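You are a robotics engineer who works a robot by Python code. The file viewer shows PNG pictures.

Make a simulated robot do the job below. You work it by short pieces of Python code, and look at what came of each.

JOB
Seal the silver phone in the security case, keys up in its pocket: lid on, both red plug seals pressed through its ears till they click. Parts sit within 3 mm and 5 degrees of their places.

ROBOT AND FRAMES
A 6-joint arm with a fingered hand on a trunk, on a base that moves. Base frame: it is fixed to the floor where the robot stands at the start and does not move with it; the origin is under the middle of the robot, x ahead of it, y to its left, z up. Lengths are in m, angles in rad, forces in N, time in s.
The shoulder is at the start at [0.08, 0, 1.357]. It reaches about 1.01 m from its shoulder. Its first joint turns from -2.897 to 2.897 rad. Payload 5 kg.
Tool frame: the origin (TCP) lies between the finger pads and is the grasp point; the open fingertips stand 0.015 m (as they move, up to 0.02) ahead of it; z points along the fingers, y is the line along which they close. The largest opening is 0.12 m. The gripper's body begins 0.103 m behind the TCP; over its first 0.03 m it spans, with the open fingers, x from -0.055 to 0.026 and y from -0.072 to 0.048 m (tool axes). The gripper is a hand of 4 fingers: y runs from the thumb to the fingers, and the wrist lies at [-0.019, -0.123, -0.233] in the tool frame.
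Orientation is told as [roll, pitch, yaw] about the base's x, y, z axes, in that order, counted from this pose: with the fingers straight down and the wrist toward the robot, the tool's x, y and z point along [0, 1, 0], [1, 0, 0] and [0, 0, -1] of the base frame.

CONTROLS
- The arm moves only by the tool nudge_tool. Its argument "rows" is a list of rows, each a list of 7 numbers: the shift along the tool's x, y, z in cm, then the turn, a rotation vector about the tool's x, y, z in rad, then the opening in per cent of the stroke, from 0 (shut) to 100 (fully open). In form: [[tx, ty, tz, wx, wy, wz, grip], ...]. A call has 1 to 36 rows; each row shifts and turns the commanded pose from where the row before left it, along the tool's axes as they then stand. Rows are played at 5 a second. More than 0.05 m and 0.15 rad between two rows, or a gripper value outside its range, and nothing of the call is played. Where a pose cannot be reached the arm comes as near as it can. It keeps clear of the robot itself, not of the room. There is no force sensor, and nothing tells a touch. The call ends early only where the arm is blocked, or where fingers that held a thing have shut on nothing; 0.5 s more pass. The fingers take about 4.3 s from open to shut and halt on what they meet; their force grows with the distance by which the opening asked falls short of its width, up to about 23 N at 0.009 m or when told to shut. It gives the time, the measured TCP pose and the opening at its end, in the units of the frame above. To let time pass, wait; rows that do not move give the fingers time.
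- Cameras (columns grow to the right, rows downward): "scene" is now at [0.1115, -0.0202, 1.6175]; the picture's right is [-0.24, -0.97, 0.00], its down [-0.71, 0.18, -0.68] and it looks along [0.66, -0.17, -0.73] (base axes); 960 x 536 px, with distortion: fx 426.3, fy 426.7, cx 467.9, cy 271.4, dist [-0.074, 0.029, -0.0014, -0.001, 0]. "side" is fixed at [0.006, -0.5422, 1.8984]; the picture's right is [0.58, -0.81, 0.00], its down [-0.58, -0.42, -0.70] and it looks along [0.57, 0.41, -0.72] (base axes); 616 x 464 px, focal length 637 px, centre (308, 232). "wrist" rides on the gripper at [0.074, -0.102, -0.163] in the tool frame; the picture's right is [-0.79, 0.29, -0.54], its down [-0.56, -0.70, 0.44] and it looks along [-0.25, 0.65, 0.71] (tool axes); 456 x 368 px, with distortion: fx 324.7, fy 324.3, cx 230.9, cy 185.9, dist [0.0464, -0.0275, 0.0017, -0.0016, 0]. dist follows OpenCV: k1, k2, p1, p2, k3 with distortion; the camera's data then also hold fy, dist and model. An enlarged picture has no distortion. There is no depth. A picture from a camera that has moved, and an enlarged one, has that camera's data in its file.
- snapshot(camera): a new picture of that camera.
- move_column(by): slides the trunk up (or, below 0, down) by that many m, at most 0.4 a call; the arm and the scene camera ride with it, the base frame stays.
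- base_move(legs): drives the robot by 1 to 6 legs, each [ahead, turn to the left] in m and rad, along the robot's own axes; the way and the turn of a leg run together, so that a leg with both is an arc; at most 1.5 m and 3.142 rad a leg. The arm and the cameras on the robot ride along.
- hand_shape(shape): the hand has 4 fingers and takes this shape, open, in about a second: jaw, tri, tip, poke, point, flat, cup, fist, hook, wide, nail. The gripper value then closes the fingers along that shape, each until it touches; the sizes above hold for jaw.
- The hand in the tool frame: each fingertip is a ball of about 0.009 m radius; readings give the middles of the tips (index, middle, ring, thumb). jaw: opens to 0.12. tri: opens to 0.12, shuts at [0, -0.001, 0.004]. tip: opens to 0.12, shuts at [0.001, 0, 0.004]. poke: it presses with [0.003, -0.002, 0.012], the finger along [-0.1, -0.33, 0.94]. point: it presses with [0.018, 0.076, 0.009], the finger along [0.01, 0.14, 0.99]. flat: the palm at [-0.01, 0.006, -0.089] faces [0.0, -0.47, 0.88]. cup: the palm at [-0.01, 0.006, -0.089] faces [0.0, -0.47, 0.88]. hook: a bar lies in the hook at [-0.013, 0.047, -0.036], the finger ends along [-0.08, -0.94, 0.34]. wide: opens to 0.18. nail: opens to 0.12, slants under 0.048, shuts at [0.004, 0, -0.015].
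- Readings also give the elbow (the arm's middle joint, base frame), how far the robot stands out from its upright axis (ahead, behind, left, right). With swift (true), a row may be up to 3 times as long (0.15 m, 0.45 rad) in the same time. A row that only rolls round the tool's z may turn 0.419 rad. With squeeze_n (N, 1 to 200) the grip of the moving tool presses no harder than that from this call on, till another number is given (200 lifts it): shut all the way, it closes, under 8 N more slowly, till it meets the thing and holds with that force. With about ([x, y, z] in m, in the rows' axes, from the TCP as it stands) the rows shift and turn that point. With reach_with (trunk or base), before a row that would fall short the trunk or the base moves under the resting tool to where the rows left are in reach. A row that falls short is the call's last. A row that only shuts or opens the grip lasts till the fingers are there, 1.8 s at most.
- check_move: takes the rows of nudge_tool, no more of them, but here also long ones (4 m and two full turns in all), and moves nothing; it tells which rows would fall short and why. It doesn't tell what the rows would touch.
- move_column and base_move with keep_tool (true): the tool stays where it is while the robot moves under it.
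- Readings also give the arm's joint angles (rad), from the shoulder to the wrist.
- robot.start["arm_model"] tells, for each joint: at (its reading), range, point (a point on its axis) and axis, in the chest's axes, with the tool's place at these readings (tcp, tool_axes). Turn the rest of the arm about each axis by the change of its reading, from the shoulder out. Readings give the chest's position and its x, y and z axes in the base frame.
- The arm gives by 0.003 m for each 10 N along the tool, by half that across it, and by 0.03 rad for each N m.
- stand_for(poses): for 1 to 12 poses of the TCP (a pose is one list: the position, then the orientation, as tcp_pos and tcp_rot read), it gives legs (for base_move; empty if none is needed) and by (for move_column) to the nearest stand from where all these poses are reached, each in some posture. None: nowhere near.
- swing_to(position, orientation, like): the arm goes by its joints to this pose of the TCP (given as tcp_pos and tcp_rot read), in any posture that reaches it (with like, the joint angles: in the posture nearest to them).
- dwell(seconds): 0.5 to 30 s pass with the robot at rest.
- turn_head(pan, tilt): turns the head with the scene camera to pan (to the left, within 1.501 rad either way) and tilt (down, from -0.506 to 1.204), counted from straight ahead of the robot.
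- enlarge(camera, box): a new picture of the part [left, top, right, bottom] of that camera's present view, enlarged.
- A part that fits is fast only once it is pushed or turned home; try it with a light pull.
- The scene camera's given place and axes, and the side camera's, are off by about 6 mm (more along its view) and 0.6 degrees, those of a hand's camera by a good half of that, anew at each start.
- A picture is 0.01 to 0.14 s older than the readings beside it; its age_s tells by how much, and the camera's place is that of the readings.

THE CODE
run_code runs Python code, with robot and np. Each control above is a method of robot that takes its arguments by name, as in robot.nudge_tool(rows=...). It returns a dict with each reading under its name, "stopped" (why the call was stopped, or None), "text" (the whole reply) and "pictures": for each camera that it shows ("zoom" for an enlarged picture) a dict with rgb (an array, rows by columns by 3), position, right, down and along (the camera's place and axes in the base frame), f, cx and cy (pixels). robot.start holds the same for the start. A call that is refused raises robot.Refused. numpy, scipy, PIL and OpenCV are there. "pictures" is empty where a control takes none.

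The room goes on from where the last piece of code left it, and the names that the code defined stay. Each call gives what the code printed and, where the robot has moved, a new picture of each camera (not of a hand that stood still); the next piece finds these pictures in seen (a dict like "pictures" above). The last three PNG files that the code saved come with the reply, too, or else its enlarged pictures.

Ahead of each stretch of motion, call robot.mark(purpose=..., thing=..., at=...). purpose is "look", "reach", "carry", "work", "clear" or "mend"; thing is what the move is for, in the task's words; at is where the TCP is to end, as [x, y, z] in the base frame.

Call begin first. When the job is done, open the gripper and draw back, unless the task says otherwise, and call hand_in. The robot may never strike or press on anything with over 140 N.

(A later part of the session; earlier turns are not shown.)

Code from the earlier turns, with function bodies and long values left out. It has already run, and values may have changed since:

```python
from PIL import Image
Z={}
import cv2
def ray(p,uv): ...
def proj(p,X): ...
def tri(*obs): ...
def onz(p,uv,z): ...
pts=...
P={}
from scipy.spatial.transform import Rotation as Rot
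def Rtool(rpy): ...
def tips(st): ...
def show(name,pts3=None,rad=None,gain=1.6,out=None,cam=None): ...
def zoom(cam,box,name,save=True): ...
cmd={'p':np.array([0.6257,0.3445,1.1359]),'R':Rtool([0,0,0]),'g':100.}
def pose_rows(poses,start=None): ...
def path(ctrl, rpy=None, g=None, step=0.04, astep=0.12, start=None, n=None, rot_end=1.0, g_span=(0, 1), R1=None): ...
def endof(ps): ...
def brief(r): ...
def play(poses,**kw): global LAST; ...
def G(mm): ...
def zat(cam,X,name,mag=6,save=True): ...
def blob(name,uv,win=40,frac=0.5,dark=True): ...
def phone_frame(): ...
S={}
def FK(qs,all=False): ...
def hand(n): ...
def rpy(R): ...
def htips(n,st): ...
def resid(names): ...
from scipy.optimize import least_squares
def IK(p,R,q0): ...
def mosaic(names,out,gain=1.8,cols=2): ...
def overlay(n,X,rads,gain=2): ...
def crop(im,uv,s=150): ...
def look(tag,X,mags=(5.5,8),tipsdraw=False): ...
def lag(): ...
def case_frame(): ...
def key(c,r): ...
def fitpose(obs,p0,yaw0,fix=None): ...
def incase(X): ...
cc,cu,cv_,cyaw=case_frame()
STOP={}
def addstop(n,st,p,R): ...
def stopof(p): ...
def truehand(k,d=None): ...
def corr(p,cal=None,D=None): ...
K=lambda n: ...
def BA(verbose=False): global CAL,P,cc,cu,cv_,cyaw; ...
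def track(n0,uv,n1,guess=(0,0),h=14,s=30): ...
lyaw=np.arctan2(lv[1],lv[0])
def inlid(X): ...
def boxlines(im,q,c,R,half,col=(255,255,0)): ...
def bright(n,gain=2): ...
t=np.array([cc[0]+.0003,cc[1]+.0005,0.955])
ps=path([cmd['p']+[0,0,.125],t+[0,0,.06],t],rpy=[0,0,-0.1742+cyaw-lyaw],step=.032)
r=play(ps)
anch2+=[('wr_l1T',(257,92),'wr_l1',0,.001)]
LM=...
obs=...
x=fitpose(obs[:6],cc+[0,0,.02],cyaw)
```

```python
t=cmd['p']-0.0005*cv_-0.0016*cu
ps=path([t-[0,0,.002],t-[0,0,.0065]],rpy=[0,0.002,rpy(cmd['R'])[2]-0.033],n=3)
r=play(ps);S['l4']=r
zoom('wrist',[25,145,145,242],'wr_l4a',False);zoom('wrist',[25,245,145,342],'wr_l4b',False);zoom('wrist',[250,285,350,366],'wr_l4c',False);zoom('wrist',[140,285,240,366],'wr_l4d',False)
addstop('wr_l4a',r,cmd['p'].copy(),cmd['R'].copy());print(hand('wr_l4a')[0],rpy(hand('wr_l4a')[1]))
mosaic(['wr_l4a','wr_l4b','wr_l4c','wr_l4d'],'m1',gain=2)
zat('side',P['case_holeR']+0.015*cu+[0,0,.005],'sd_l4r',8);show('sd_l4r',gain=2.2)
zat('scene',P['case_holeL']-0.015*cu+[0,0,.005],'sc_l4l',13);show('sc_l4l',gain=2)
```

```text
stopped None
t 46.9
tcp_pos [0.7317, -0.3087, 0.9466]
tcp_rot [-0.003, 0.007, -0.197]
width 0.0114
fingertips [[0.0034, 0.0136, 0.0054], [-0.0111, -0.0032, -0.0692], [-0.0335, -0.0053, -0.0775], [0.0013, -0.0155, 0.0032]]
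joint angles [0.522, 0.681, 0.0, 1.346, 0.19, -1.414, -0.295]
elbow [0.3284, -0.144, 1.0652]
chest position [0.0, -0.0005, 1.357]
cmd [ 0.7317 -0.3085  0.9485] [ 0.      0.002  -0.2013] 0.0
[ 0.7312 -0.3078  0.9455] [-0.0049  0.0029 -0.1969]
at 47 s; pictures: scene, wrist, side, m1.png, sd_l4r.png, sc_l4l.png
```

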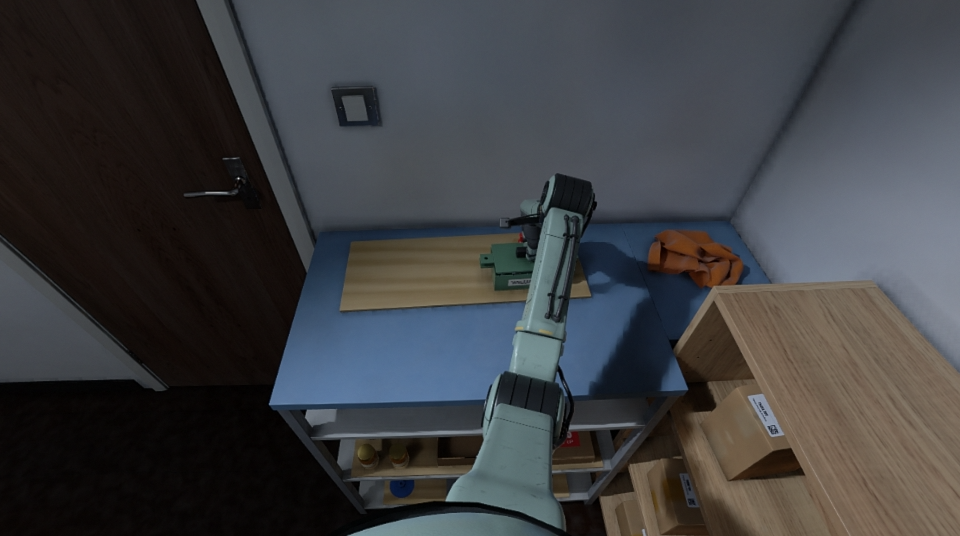

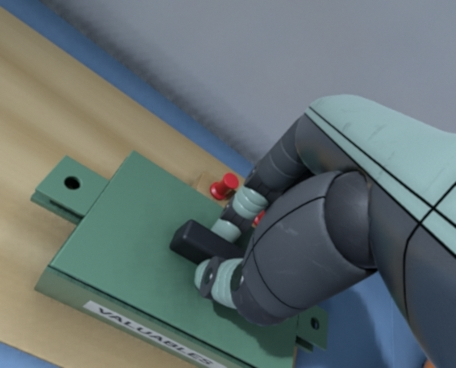

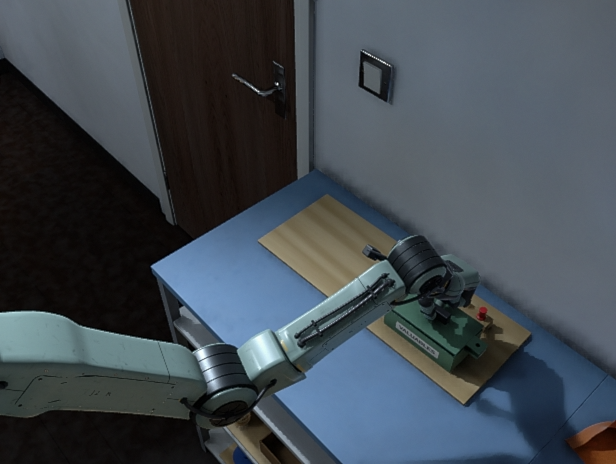

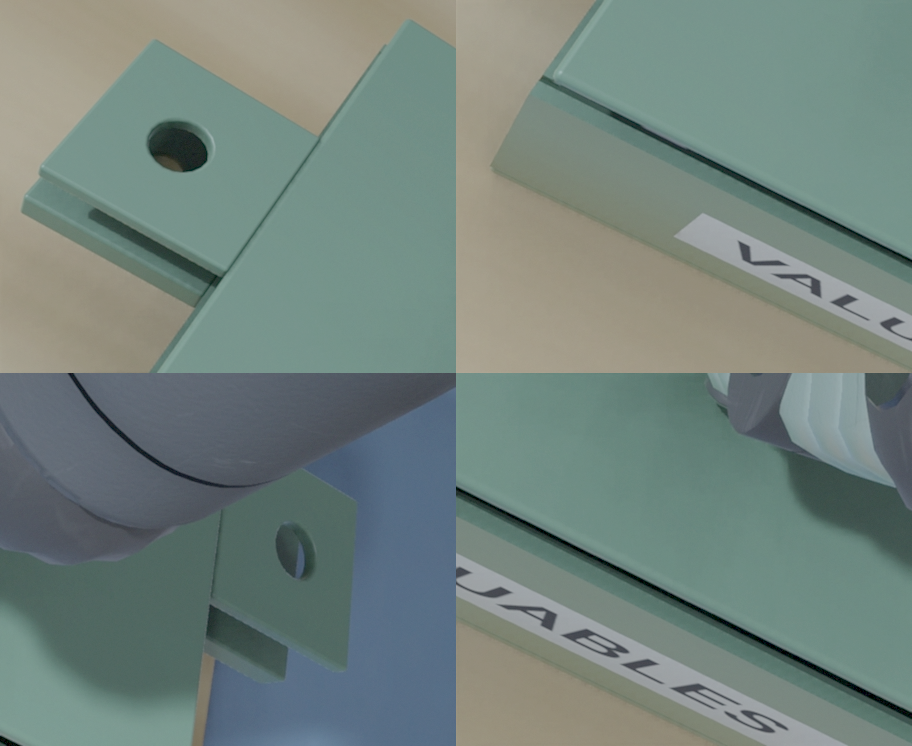

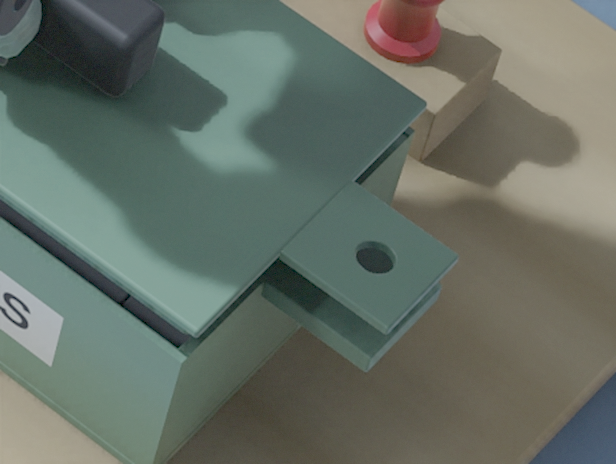

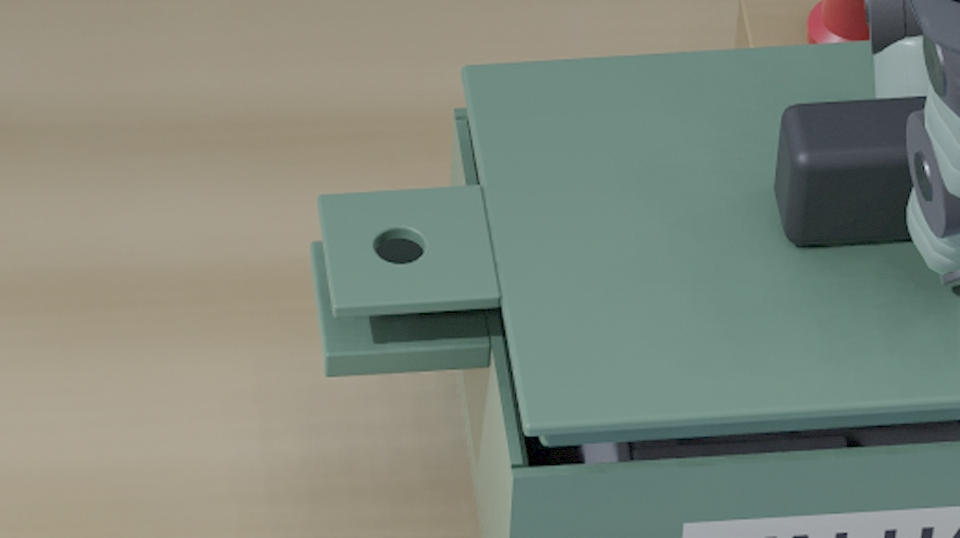

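```python
def pnp_stop(n,obs):
    # refine one stop's hand pose from fixed scene points
    k=K(n);st=STOP[k]['st']
    def f(d):
        hp,hR=truehand(k,d)
        r=[proj(corr(Z[m],None,{k:d}),X)[0]-uv for m,uv,X in obs]
        return np.r_[np.concatenate(r),d/np.array([.001]*3+[.002]*3),(hp-st['tcp_pos'])/.001,Rot.from_matrix(hR@Rtool(st['tcp_rot']).T).as_rotvec()/.003]
    s=least_squares(f,STOP[k]['d'],x_scale=.001);STOP[k]['d']=s.x;print('pnp',np.round(s.fun[:2*len(obs)],1),np.round(s.x*1e3,1),'hand',truehand(k)[0],'-cmd',np.round((truehand(k)[0]-STOP[k]['cmd'][0])*1e3,1))
pnp_stop('wr_l4a',[('wr_l4b',(246,213),P['lab_TL']),('wr_l4b',(218,236),P['lab_BL']),('wr_l4b',(35,168),P['case_FLb']),('wr_l4a',(385,43),P['case_BL'])])
obs=[('sc_l4l',(399.5,245.5),LM['hL']),('sc_l4l',(462,66),LM['BL']),('sc_l4l',(524,429),LM['FL']),('sd_l4r',(376,257),LM['hR']),('sd_l4r',(195,333),LM['FR']),('sd_l4r',(427,103),LM['BR']),
('wr_l4a',(180.5,145.5),LM['hL']),('wr_l4a',(409,18),LM['BL']),('wr_l4c',(296.5,177.5),LM['hR']),('wr_l4b',(99,76),LM['FL'])]
x=fitpose(obs,cc+[0,0,.02],cyaw);print(incase(x[:3]),x[3:5],x[5]-cyaw)
x=fitpose(obs[:6],cc+[0,0,.02],cyaw);print(incase(x[:3]),x[3:5],x[5]-cyaw)
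print(proj(corr(Z['sc_l4l']),np.array([P['lab_TL'],P['case_BL'],P['case_FL']])),Z['sc_l4l']['position'],Z['sc_l4l']['along'])
```

```text
pnp [ 0.5 -1.1 -0.1 -1.1 -1.4  1.3  1.2  1.2] [ 0.4 -1.   0.2  1.5  2.  -1.2] hand [ 0.7316 -0.3088  0.9457] -cmd [-0.1 -0.3 -2.8]
res [ 0.8  1.5  1.4  0.8  2.9  0.6 -2.3  0.7  0.5 -0.3 -1.3 -0.6 -0.6 -1.   0.1 -1.7  0.4 -0.4  0.1 -1.6]
[ 0.5 -1.1 11.4] [0.0015 0.0086] 0.007076402744599142
res [-0.8  0.5  0.6 -0.3  0.2 -0.2 -1.4  0.8  1.1 -0.4  0.3 -0.4]
[ 1.6 -1.  10.3] [0.0004 0.0061] 0.003877980010194182
[[683.5663 524.1183]
 [457.1927 109.9065]
 [512.089  473.7574]] [ 0.1119 -0.0206  1.6175] [ 0.6629 -0.1658 -0.7301]
at 47 s; pictures: none, as the robot has not moved
```

```python
t=cmd['p']-0.0008*cv_+0.0013*cu;R=Rtool([0,0.0,rpy(cmd['R'])[2]-0.004])
ps=[(t,R,0),(t-[0,0,.0015],R,0),(t-[0,0,.004],R,0),(t-[0,0,.0065],R,0),(t-[0,0,.0085],R,0)]
r=play(ps);S['l5']=r
def lidpics(tag):
    zoom('wrist',[15,135,135,232],f'wr_{tag}a',False);zoom('wrist',[15,245,135,342],f'wr_{tag}b',False);zoom('wrist',[250,285,350,366],f'wr_{tag}c',False);zoom('wrist',[140,285,240,366],f'wr_{tag}d',False)
    print(hand(f'wr_{tag}a')[0],rpy(hand(f'wr_{tag}a')[1]))
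    mosaic([f'wr_{tag}{a}' for a in 'abcd'],'m1',gain=2)
    zat('side',P['case_holeR']+0.015*cu+[0,0,.005],f'sd_{tag}r',8);show(f'sd_{tag}r',gain=2.2)
    zat('scene',P['case_holeL']-0.015*cu+[0,0,.005],f'sc_{tag}l',13);show(f'sc_{tag}l',gain=2)
lidpics('l5')
```

```text
stopped None
t 48.1
tcp_pos [0.7315, -0.3078, 0.9395]
tcp_rot [0.007, 0.004, -0.205]
width 0.0113
fingertips [[0.0034, 0.0136, 0.0054], [-0.0111, -0.0032, -0.0692], [-0.0335, -0.0053, -0.0775], [0.0013, -0.0155, 0.0032]]
joint angles [0.52, 0.672, 0.0, 1.342, 0.192, -1.4, -0.284]
elbow [0.3248, -0.1395, 1.0635]
chest position [-0.0002, -0.0007, 1.3569]
cmd [ 0.7311 -0.3071  0.94  ] [ 0.      0.     -0.2053] 0
[ 0.7316 -0.3078  0.9408] [ 0.003   0.0011 -0.2049]
at 48 s; pictures: scene, wrist, side, m1.png, sd_l5r.png, sc_l5l.png
```

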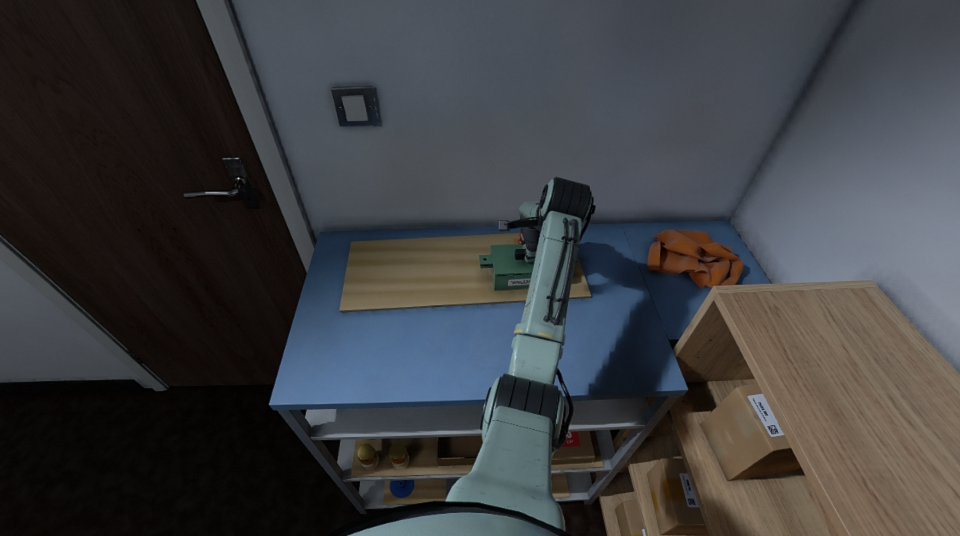

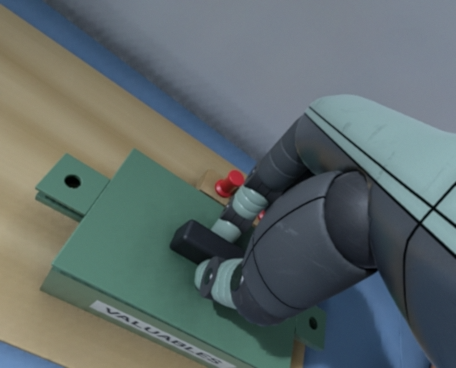

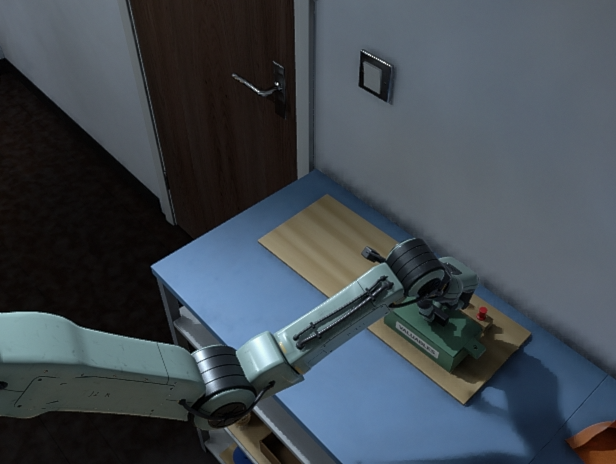

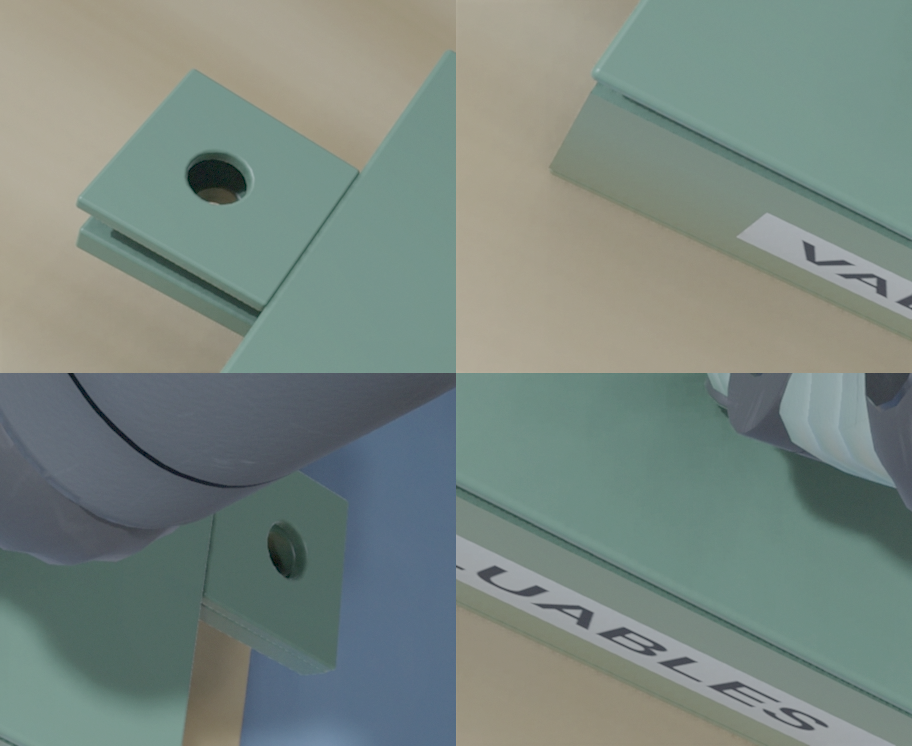

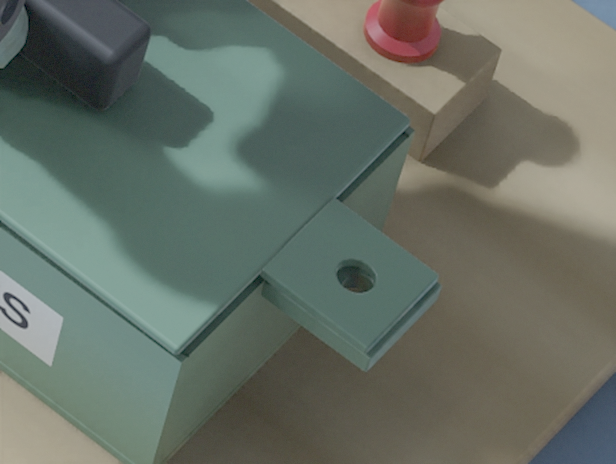

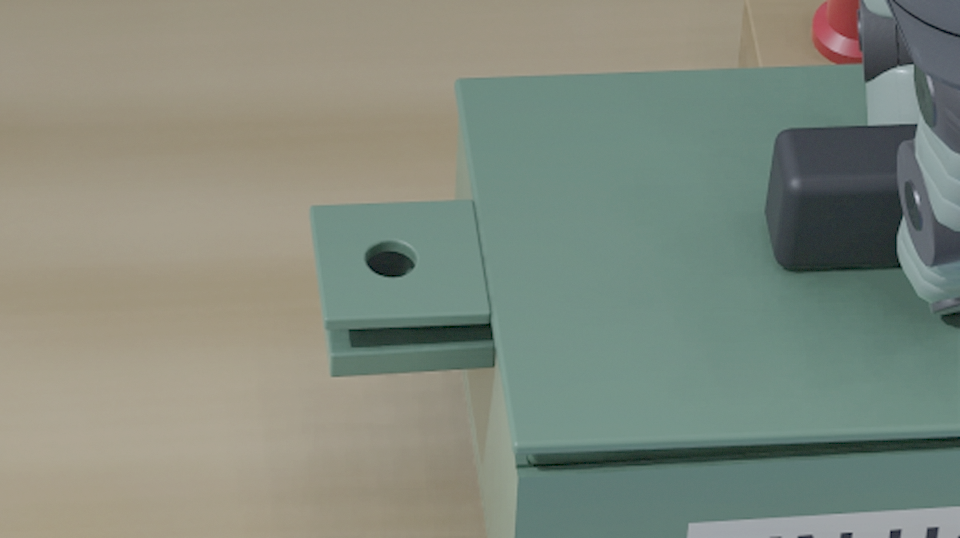

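```python
addstop('wr_l5a',S['l5'],cmd['p'].copy(),cmd['R'].copy())
pnp_stop('wr_l5a',[('wr_l5b',(311,213),P['lab_TL']),('wr_l5b',(281,237),P['lab_BL']),('wr_l5b',(95,173),P['case_FLb']),('wr_l5b',(137,89),P['case_FL'])])
obs=[('sc_l5l',(391,258.5),LM['hL']),('sc_l5l',(456,79),LM['BL']),('sc_l5l',(514,446),LM['FL']),('sd_l5r',(356,275.5),LM['hR']),('sd_l5r',(177,350),LM['FR']),('sd_l5r',(410,120),LM['BR']),
('wr_l5a',(219,177.5),LM['hL']),('wr_l5a',(449,49),LM['BL']),('wr_l5c',(287.5,177.5),LM['hR']),('wr_l5b',(138,73),LM['FL'])]
for o in (obs,obs[:6]):
    x=fitpose(o,cc+[0,0,.02],cyaw);print(incase(x[:3]),x[3:5],x[5]-cyaw)
    R=Rot.from_euler('xyz',x[3:]).as_matrix();print(incase(x[:3]+R@LM['hL']),incase(x[:3]+R@LM['hR']))
```

```text
pnp [-0.1  0.6 -0.   0.5 -1.3  0.2  0.9 -1.4] [-0.3  1.4 -0.2  2.9  1.9 -0.8] hand [ 0.7313 -0.3064  0.9405] -cmd [0.2 0.6 0.5]
res [ 0.2  0.3  0.3 -0.2  0.9 -0.2 -1.4 -0.3 -0.6 -1.  -1.  -1.8  0.9  0.9  0.8  0.8 -1.  -0.1  0.1 -0.2]
[0.  1.4 5.7] [ 0.0298 -0.003 ] 0.0001840365301200575
[-0.  97.3  8.6] [  0.1 -94.6   2.8]
res [-0.2  0.3  0.2  0.   0.  -0.2 -0.5  0.7  0.3 -0.2  0.2 -0.6]
[0.8 1.3 4.8] [ 0.0306 -0.0035] -0.001086927494583334
[ 0.8 97.3  7.7] [  0.7 -94.6   1.8]
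at 48 s; pictures: none, as the robot has not moved
```

```python
robot.mark(purpose='work',thing='lid',at=[float(cc[0]),float(cc[1]),0.937])
t=cmd['p']-0.0001*cv_-0.001*cu;R=cmd['R']
ps=[(t,R,0),(t-[0,0,.0003],R,0),(t-[0,0,.002],R,0),(t-[0,0,.0035],R,0)]
r=play(ps);S['l6']=r
lidpics('l6')
```

```text
stopped None
t 49.2
tcp_pos [0.7298, -0.3052, 0.9407]
tcp_rot [0.006, 0.001, -0.207]
width 0.0113
fingertips [[0.0034, 0.0136, 0.0054], [-0.0111, -0.0032, -0.0692], [-0.0335, -0.0053, -0.0775], [0.0013, -0.0155, 0.0032]]
joint angles [0.52, 0.668, 0.0, 1.344, 0.194, -1.396, -0.286]
elbow [0.3257, -0.1416, 1.0639]
chest position [-0.0007, -0.0003, 1.3569]
cmd [ 0.7308 -0.308   0.9365] [ 0.      0.     -0.2053] 0
[ 0.7297 -0.3059  0.9407] [ 0.0021 -0.0012 -0.2065]
at 49 s; pictures: scene, wrist, side, m1.png, sd_l6r.png, sc_l6l.png
```

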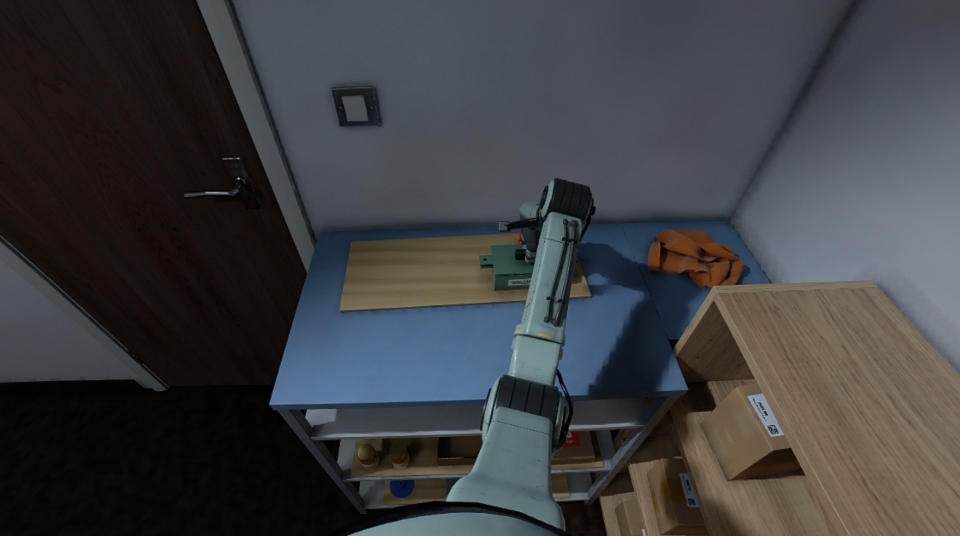

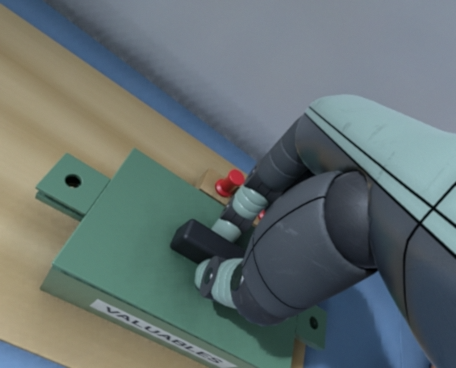

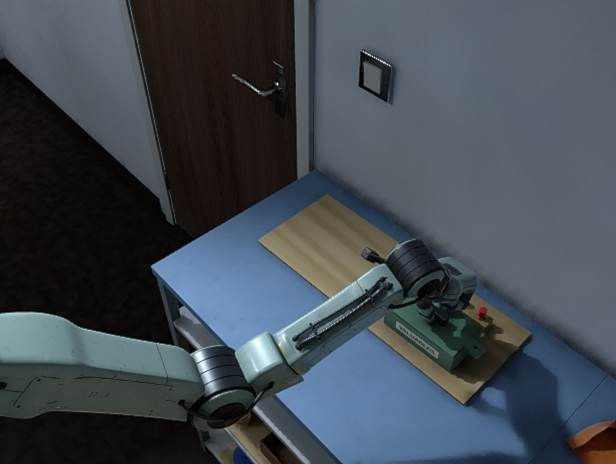

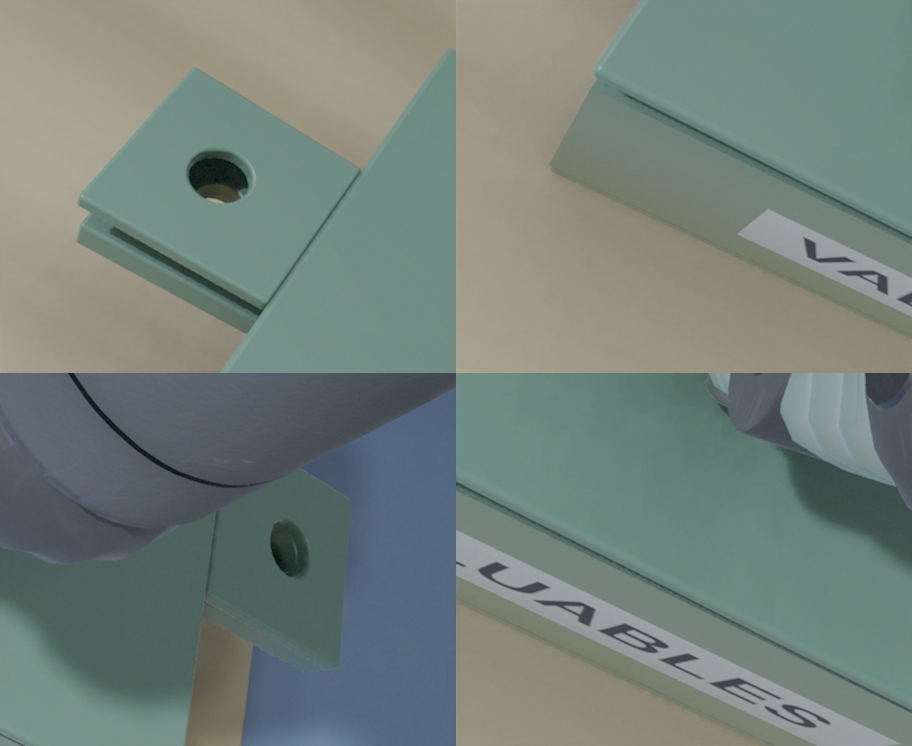

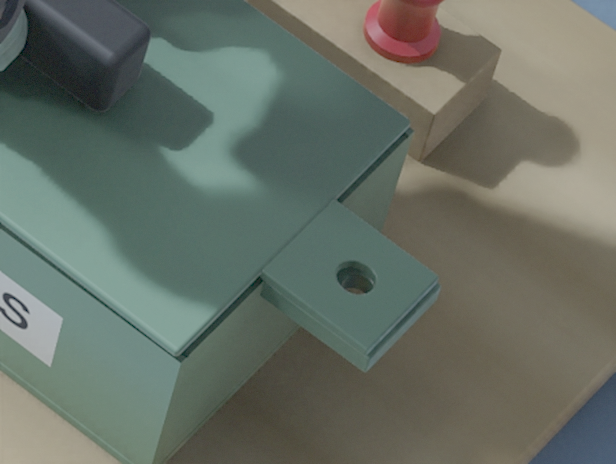

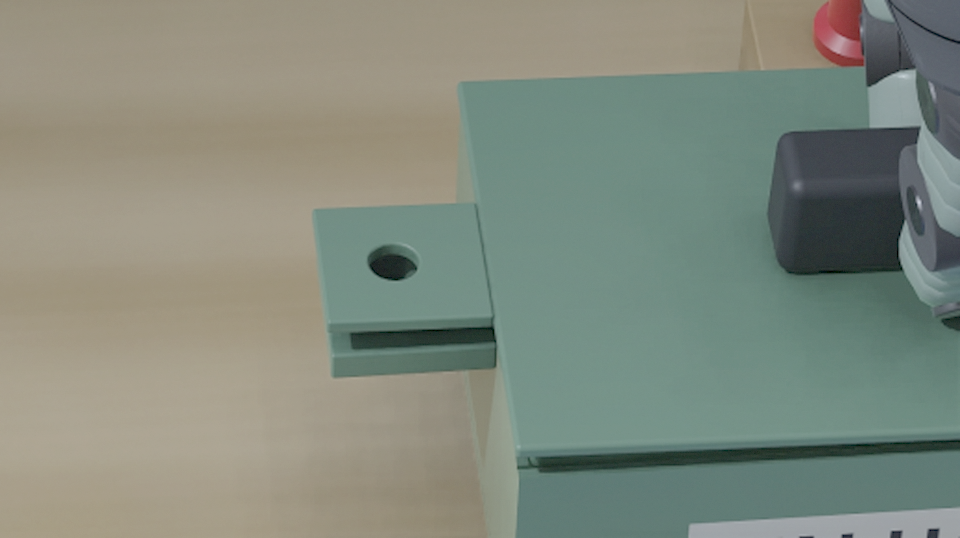

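```python
robot.mark(purpose='mend',thing='lid',at=[float(cc[0]),float(cc[1]),0.937])
t=cmd['p'].copy();R=cmd['R']
def at(du,z): p=t+du*cu;p[2]=z;return (p,R,0)
ps=[at(-.0005,.9412),at(-.0013,.9412),at(-.0013,.9405),at(-.0012,.9385),at(-.0004,.937)]
r=play(ps);S['l7']=r
lidpics('l7')
```

```text
stopped None
t 50.3
tcp_pos [0.7306, -0.3082, 0.9385]
tcp_rot [0.004, 0.005, -0.206]
width 0.0112
fingertips [[0.0034, 0.0136, 0.0054], [-0.0111, -0.0032, -0.0692], [-0.0335, -0.0053, -0.0775], [0.0013, -0.0155, 0.0032]]
joint angles [0.522, 0.67, 0.0, 1.337, 0.194, -1.395, -0.288]
elbow [0.3239, -0.1397, 1.0648]
chest position [-0.0001, -0.0006, 1.3569]
cmd [ 0.7308 -0.3084  0.937 ] [ 0.      0.     -0.2053] 0
[ 0.7313 -0.3074  0.9372] [ 0.0046  0.0023 -0.2041]
at 50 s; pictures: scene, wrist, side, m1.png, sd_l7r.png, sc_l7l.png
```

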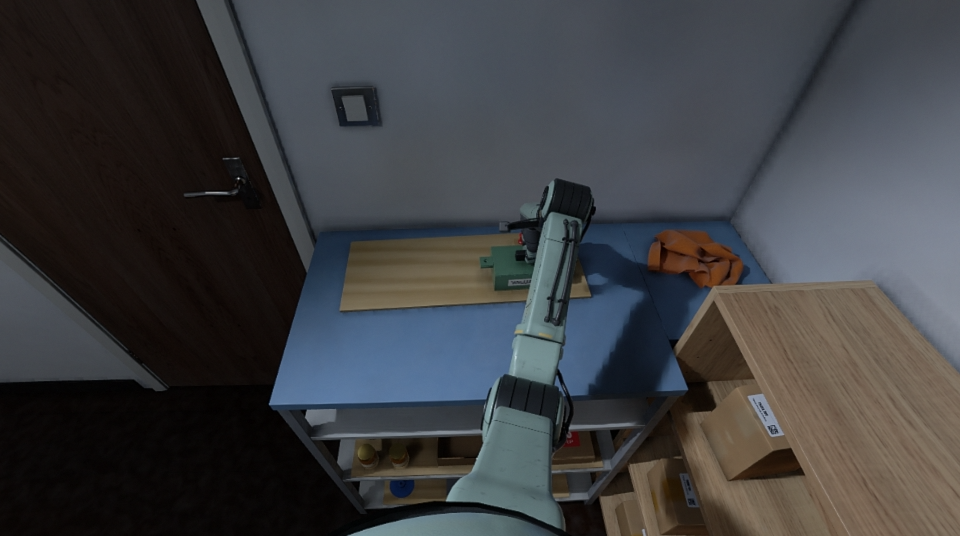

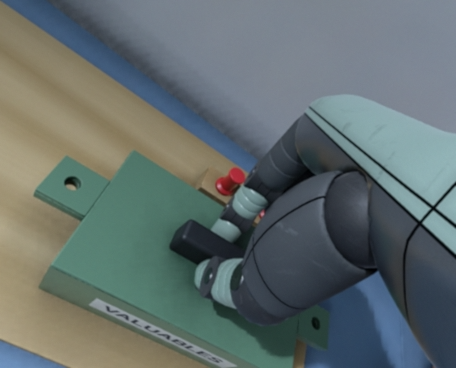

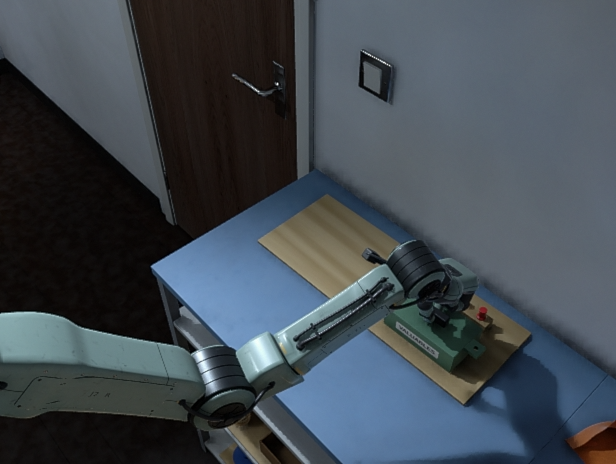

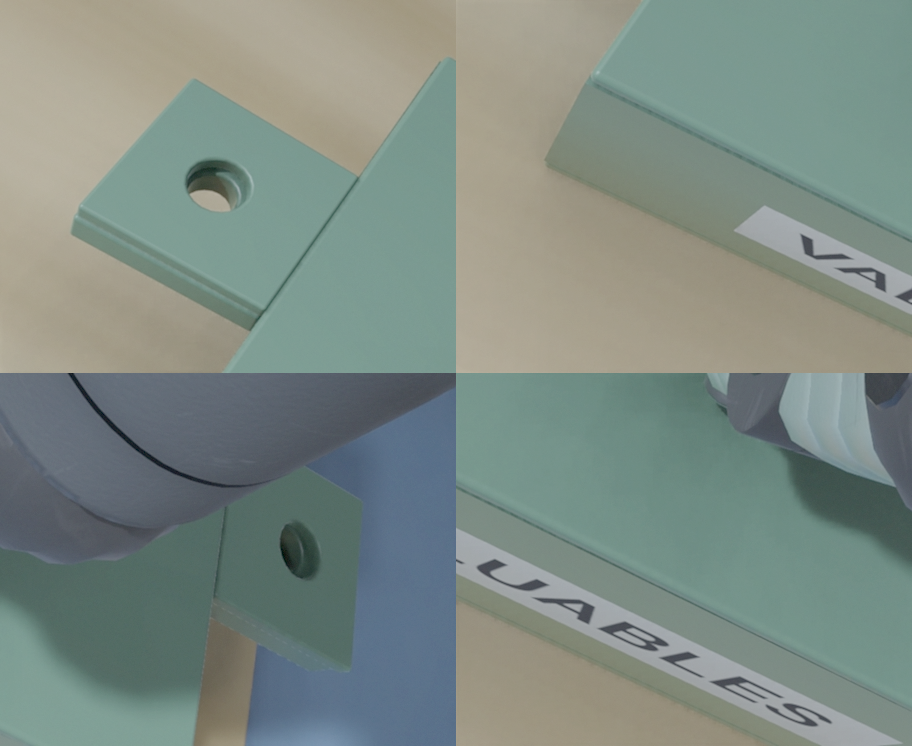

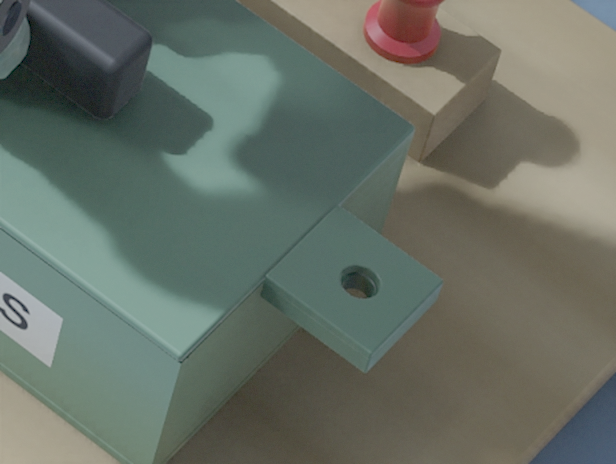

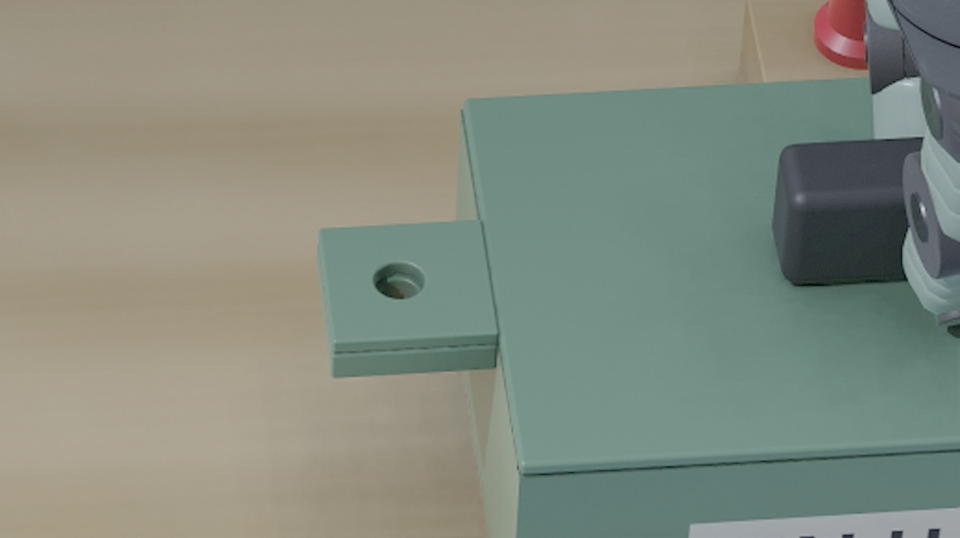

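```python
addstop('wr_l7a',S['l7'],cmd['p'].copy(),cmd['R'].copy())
pnp_stop('wr_l7a',[('wr_l7b',(308,206),P['lab_TL']),('wr_l7b',(277,230),P['lab_BL']),('wr_l7b',(89,164),P['case_FLb']),('wr_l7b',(132,78),P['case_FL'])])
obs=[('sc_l7l',(399.5,280),LM['hL']),('sc_l7l',(464,100),LM['BL']),('sc_l7l',(521,464),LM['FL']),('sd_l7r',(360,281.5),LM['hR']),('sd_l7r',(180,356),LM['FR']),('sd_l7r',(414,127),LM['BR']),
('wr_l7a',(219,185),LM['hL']),('wr_l7a',(447,56),LM['BL']),('wr_l7c',(300.5,177),LM['hR']),('wr_l7b',(137,74),LM['FL'])]
x=fitpose(obs,cc+[0,0,.02],cyaw);print(incase(x[:3]),x[3:5],x[5]-cyaw)
def ring(im,q,c,r,ax=(0,0,1),col=(255,255,0)):
    ax=np.array(ax,float);a=np.cross(ax,[0,1,0]);a/=np.linalg.norm(a);b=np.cross(ax,a);th=np.linspace(0,2*np.pi,40)
    uv=proj(q,c+r*(np.outer(np.cos(th),a)+np.outer(np.sin(th),b)))
    cv2.polylines(im,[(uv*16).astype(np.int32)],True,col,1,cv2.LINE_AA,4)
prof=[(0,.007),(-.002,.008),(-.019,.0065),(-.022,.009),(-.025,.009)]
for n in ['sc_seal','sd_seal','wr_h2d']:
    im=bright(n,1.8)
    for k in ['sealL','sealR']:
        for z,rr in prof: ring(im,corr(Z[n]),P[k]+[0,0,z],rr)
    Image.fromarray(im).save(n+'.png')
for name,p,yaw in [('sealL',P['sealL']-[0,0,.007],-1.2),('sealR',P['sealR']-[0,0,.007],-1.2),('sealR',P['sealR']-[0,0,.007],-1.5),('earL',P['case_holeL']+[0,0,.02],-1.4),('earR',P['case_holeR']+[0,0,.02],-1.6)]:
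    print(name,IK(p,Rtool([0,0,yaw]),S['c1']['joint angles']))
```

```text
pnp [-0.4 -0.3  0.5  0.2 -0.5  1.1  0.4 -0.8] [-0.3 -0.1  0.9  0.1  1.9 -0.6] hand [ 0.7311 -0.3076  0.9381] -cmd [0.3 0.8 1.1]
res [-0.7 -0.3  0.7 -1.   0.4 -0.1 -0.8 -1.5  0.2 -2.  -0.2 -2.   0.3  0.9  1.   2.  -2.5  1.4  0.6  0.5]
[ 0.1 -0.1  2.8] [-0.0007  0.0019] -0.0040321969401321545
sealL (array([ 0.3112,  1.0469,  0.    ,  0.4908, -0.5367, -1.153 ,  1.0138]), np.float64(2.501652513254351e-11))
sealR (array([ 0.3801,  1.1783,  0.    ,  0.2083, -0.555 , -0.9877,  1.0365]), np.float64(0.0004078931942448235))
sealR (array([ 0.3494,  1.1822,  0.    ,  0.2082, -0.6388, -1.1338,  1.3462]), np.float64(0.02140056023896476))
earL (array([ 0.1495,  0.7447,  0.    ,  1.1953, -0.6125, -1.6824,  1.0989]), np.float64(9.71265891034169e-12))
earR (array([ 0.4222,  0.8843,  0.    ,  0.9218, -0.5901, -1.5326,  1.1174]), np.float64(1.13866804446649e-12))
at 50 s; pictures: sc_seal.png, sd_seal.png, wr_h2d.png
```

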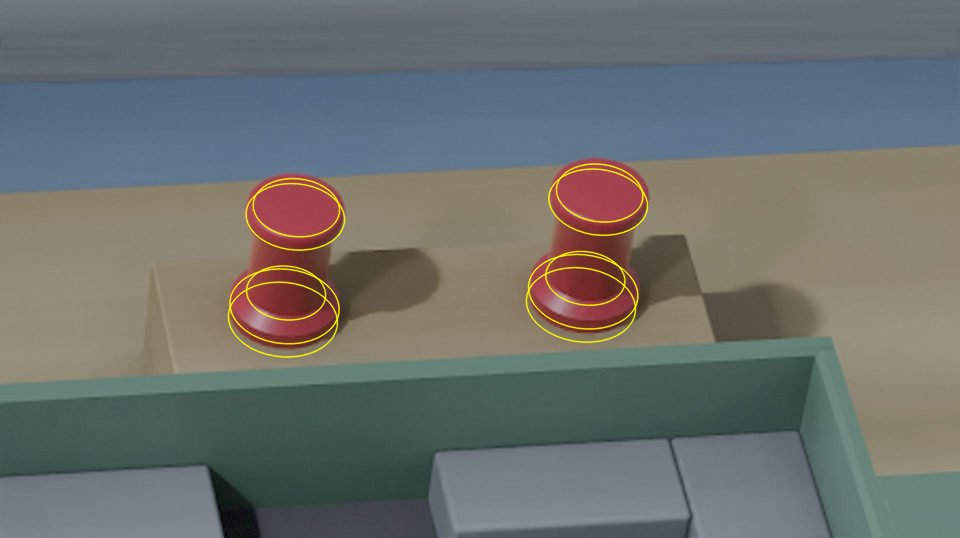

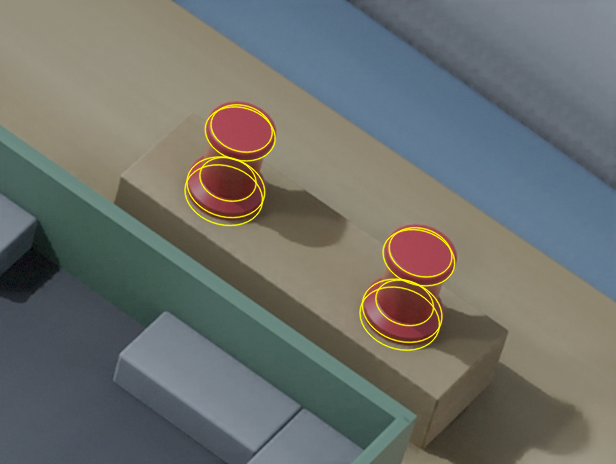

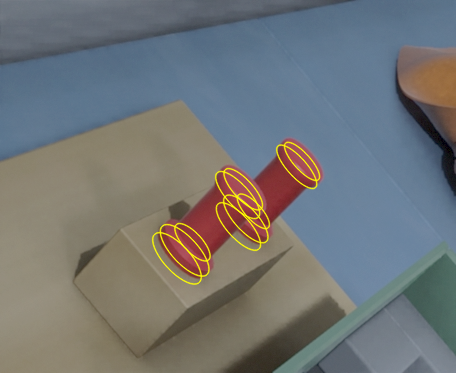

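```python
PIN=np.array([0.0006,-0.0008,0.004])
R1=Rtool([0,0,-1.1]);t=P['sealL']-[0,0,.0102]-R1@PIN
up=cmd['p']+[0,0,.024]
ps0=[(cmd['p']+[0,0,.0005],cmd['R'],0),(cmd['p']+[0,0,.0005],cmd['R'],G(26))]+[(cmd['p']+[0,0,d],cmd['R'],G(26)) for d in (.003,.011,.024)]
ps0=ps0[1:];ps0[0]=(cmd['p'].copy(),cmd['R'],G(26))
ps=path([up+[0,0,.03],t+[0,0,.085],t+[0,0,.03]],R1=R1,start=endof(ps0),astep=.145,rot_end=.95)
ps+=[(t+[0,0,d],R1,G(26)) for d in (.02,.011,.004,0)]
for p,R,g in ps: print(p,incase(p),rpy(R)[2].round(2))
txt=robot.check_move(rows=pose_rows(ps0+ps))['text'];print(txt)
if txt.startswith('every row'):
    robot.mark(purpose='clear',thing='lid',at=[float(a) for a in up])
    r=play(ps0)
    robot.mark(purpose='reach',thing='red plug seal',at=[float(a) for a in t])
    r=play(ps);S['s1']=r
    look('s1',P['sealL']-[0,0,.01],(8,13,3));addstop('wr_s1',r,cmd['p'].copy(),cmd['R'].copy())
```

```text
[ 0.733  -0.3089  0.9686] [ 1.6 -1.4 51.1] -0.27
[ 0.7422 -0.3107  0.9763] [11.  -1.7 58.8] -0.36
[ 0.7567 -0.3137  0.9802] [25.8 -2.  62.7] -0.48
[ 0.7735 -0.3171  0.9799] [43.  -2.5 62.4] -0.61
[ 0.7904 -0.3204  0.9753] [60.2 -2.9 57.8] -0.74
[ 0.8047 -0.3233  0.9664] [74.8 -3.3 48.9] -0.88
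[ 0.814  -0.3252  0.9544] [84.3 -3.6 36.9] -0.99
[ 0.8179 -0.326   0.9428] [88.2 -3.7 25.3] -1.09
[ 0.8185 -0.3261  0.9348] [88.9 -3.7 17.2] -1.1
[ 0.8185 -0.3261  0.9248] [88.9 -3.7  7.2] -1.1
[ 0.8185 -0.3261  0.9158] [88.9 -3.7 -1.8] -1.1
[ 0.8185 -0.3261  0.9088] [88.9 -3.7 -8.8] -1.1
[ 0.8185 -0.3261  0.9048] [ 88.9  -3.7 -12.8] -1.1
every row is in reach
fingertips at the last pose, as now bent (base frame): [[0.828, -0.337, 0.9], [0.807, -0.328, 0.974], [0.787, -0.336, 0.983], [0.813, -0.312, 0.902]]
stopped None
t 52.3
tcp_pos [0.731, -0.3066, 0.9591]
tcp_rot [0.002, 0.003, -0.206]
width 0.0267
fingertips [[0.0013, 0.0219, 0.0051], [-0.0107, -0.0043, -0.0562], [-0.0328, -0.0084, -0.0654], [0.0007, -0.0229, 0.003]]
joint angles [0.52, 0.689, 0.0, 1.368, 0.19, -1.442, -0.276]
elbow [0.3306, -0.1434, 1.0709]
chest position [-0.0004, -0.0003, 1.3568]
cmd [ 0.7308 -0.3084  0.961 ] [ 0.      0.     -0.2053] 21.666666666666668
stopped None
t 55.3
tcp_pos [0.8198, -0.3258, 0.9036]
tcp_rot [0.003, 0.001, -1.099]
width 0.0267
fingertips [[0.0013, 0.0219, 0.0051], [-0.0107, -0.0043, -0.0562], [-0.0328, -0.0084, -0.0654], [0.0007, -0.0229, 0.003]]
joint angles [0.326, 0.995, 0.0, 0.6, -0.476, -1.145, 0.873]
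elbow [0.4217, -0.1136, 1.1665]
chest position [-0.0001, -0.0005, 1.3568]
cmd [ 0.8185 -0.3261  0.9048] [ 0.   0.  -1.1] 21.666666666666668
hand [ 0.8207 -0.3264  0.9043] [ 0.003  -0.0012 -1.099 ]
at 55 s; pictures: scene, wrist, side, sd_s1.png, sc_s1.png, wr_s1.png
```

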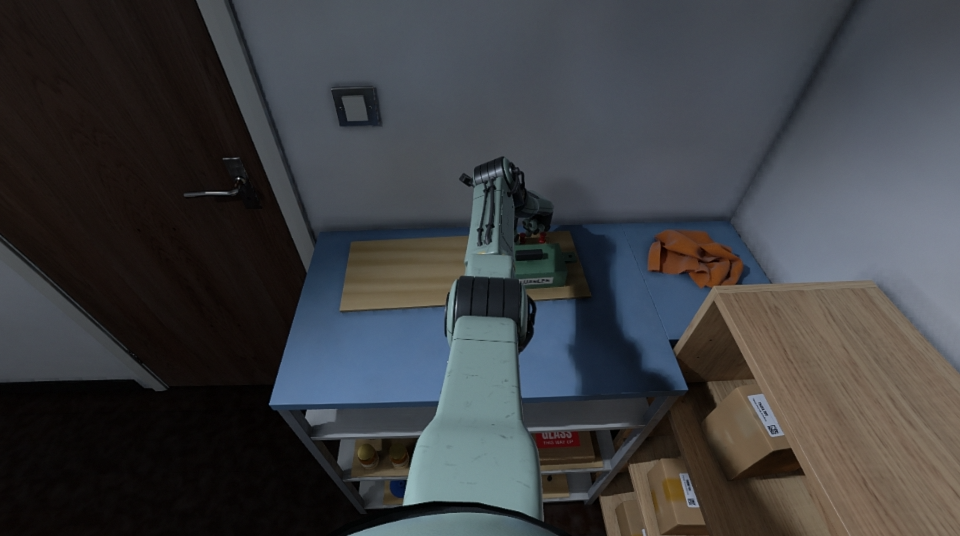

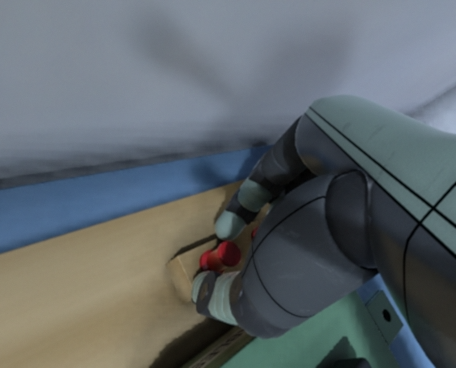

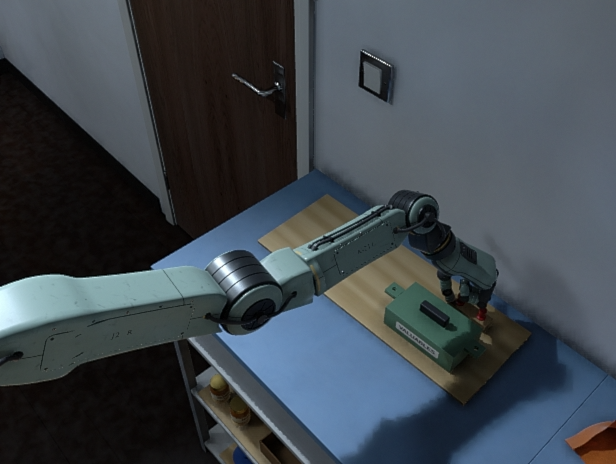

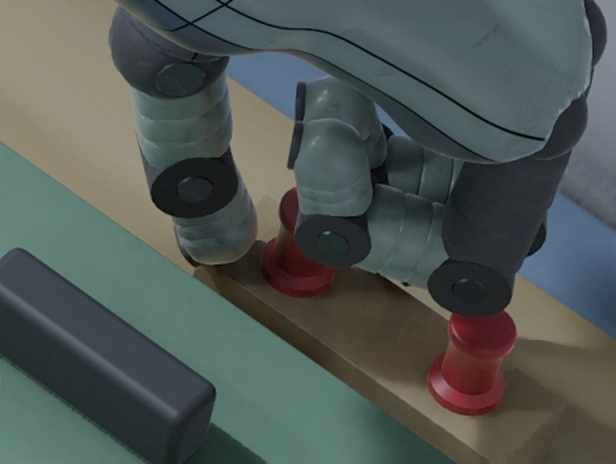

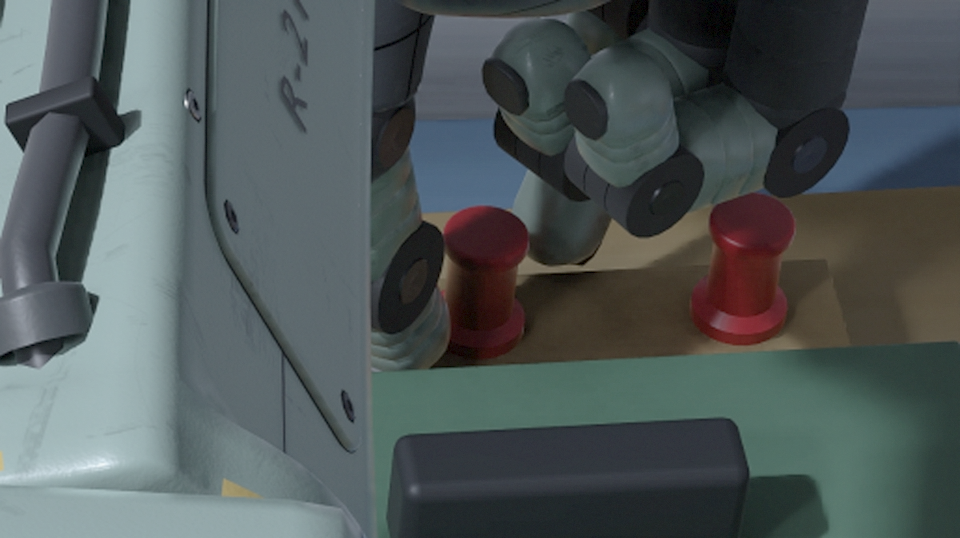

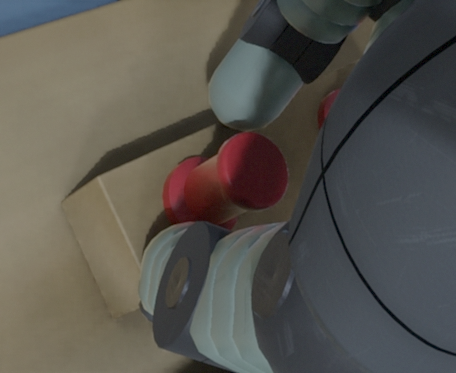

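```python
LID=x.copy();RL=Rot.from_euler('xyz',LID[3:]).as_matrix();HL=LID[:3]+RL@LM['hL'];HR=LID[:3]+RL@LM['hR']
zat('wrist',HR,'wr_s1h',6,False);print(proj(corr(Z['wr_s1h']),HR),proj(corr(Z['wr_s1']),P['sealL']))
pnp_stop('wr_s1',[('wr_s1',(256.5,169),P['sealL'])])
hp,hR=truehand(K('wr_s1'));print('seal top in tool',hR.T@(P['sealL']-hp))
T=hp+np.array(S['s1']['fingertips'])@hR.T
Xi,e=tri((corr(Z['wr_s1']),(246,92)),(corr(Z['sc_s1']),(563,215)));print('index',hR.T@(Xi-hp),e)
Xt,e=tri((corr(Z['wr_s1']),(193,276)),(corr(Z['sd_s1']),(218,225)));print('thumb',hR.T@(Xt-hp),e)
for n in ['sd_s1','sc_s1','wr_s1']:
    im=overlay(n,T[[0,3]],[.009,.0102]);
    for z,rr in [(-.0015,.008),(-.021,.009)]: ring(im,corr(Z[n]),P['sealL']+[0,0,z],rr,col=(0,255,255))
    if n=='wr_s1': im=np.hstack([im,overlay('wr_s1h',[HR],[.0005])])
    Image.fromarray(im).save(n+'.png')
```

```text
[[226.4383 187.6808]] [[253.2273 173.6615]]
pnp [-0.2  0.1] [-0.4  0.7 -0.7  0.6  0.3 -0. ] hand [ 0.8203 -0.3256  0.9036] -cmd [ 1.8  0.5 -1.2]
seal top in tool [-0.0012 -0.0012 -0.0074]
index [0.0014 0.0233 0.0052] [np.float64(0.0008025757098203076), np.float64(0.0008025757098205179)]
thumb [-0.0007 -0.0225  0.0034] [np.float64(0.00010081739323634323), np.float64(0.00010081739323646748)]
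at 55 s; pictures: sd_s1.png, sc_s1.png, wr_s1.png
```

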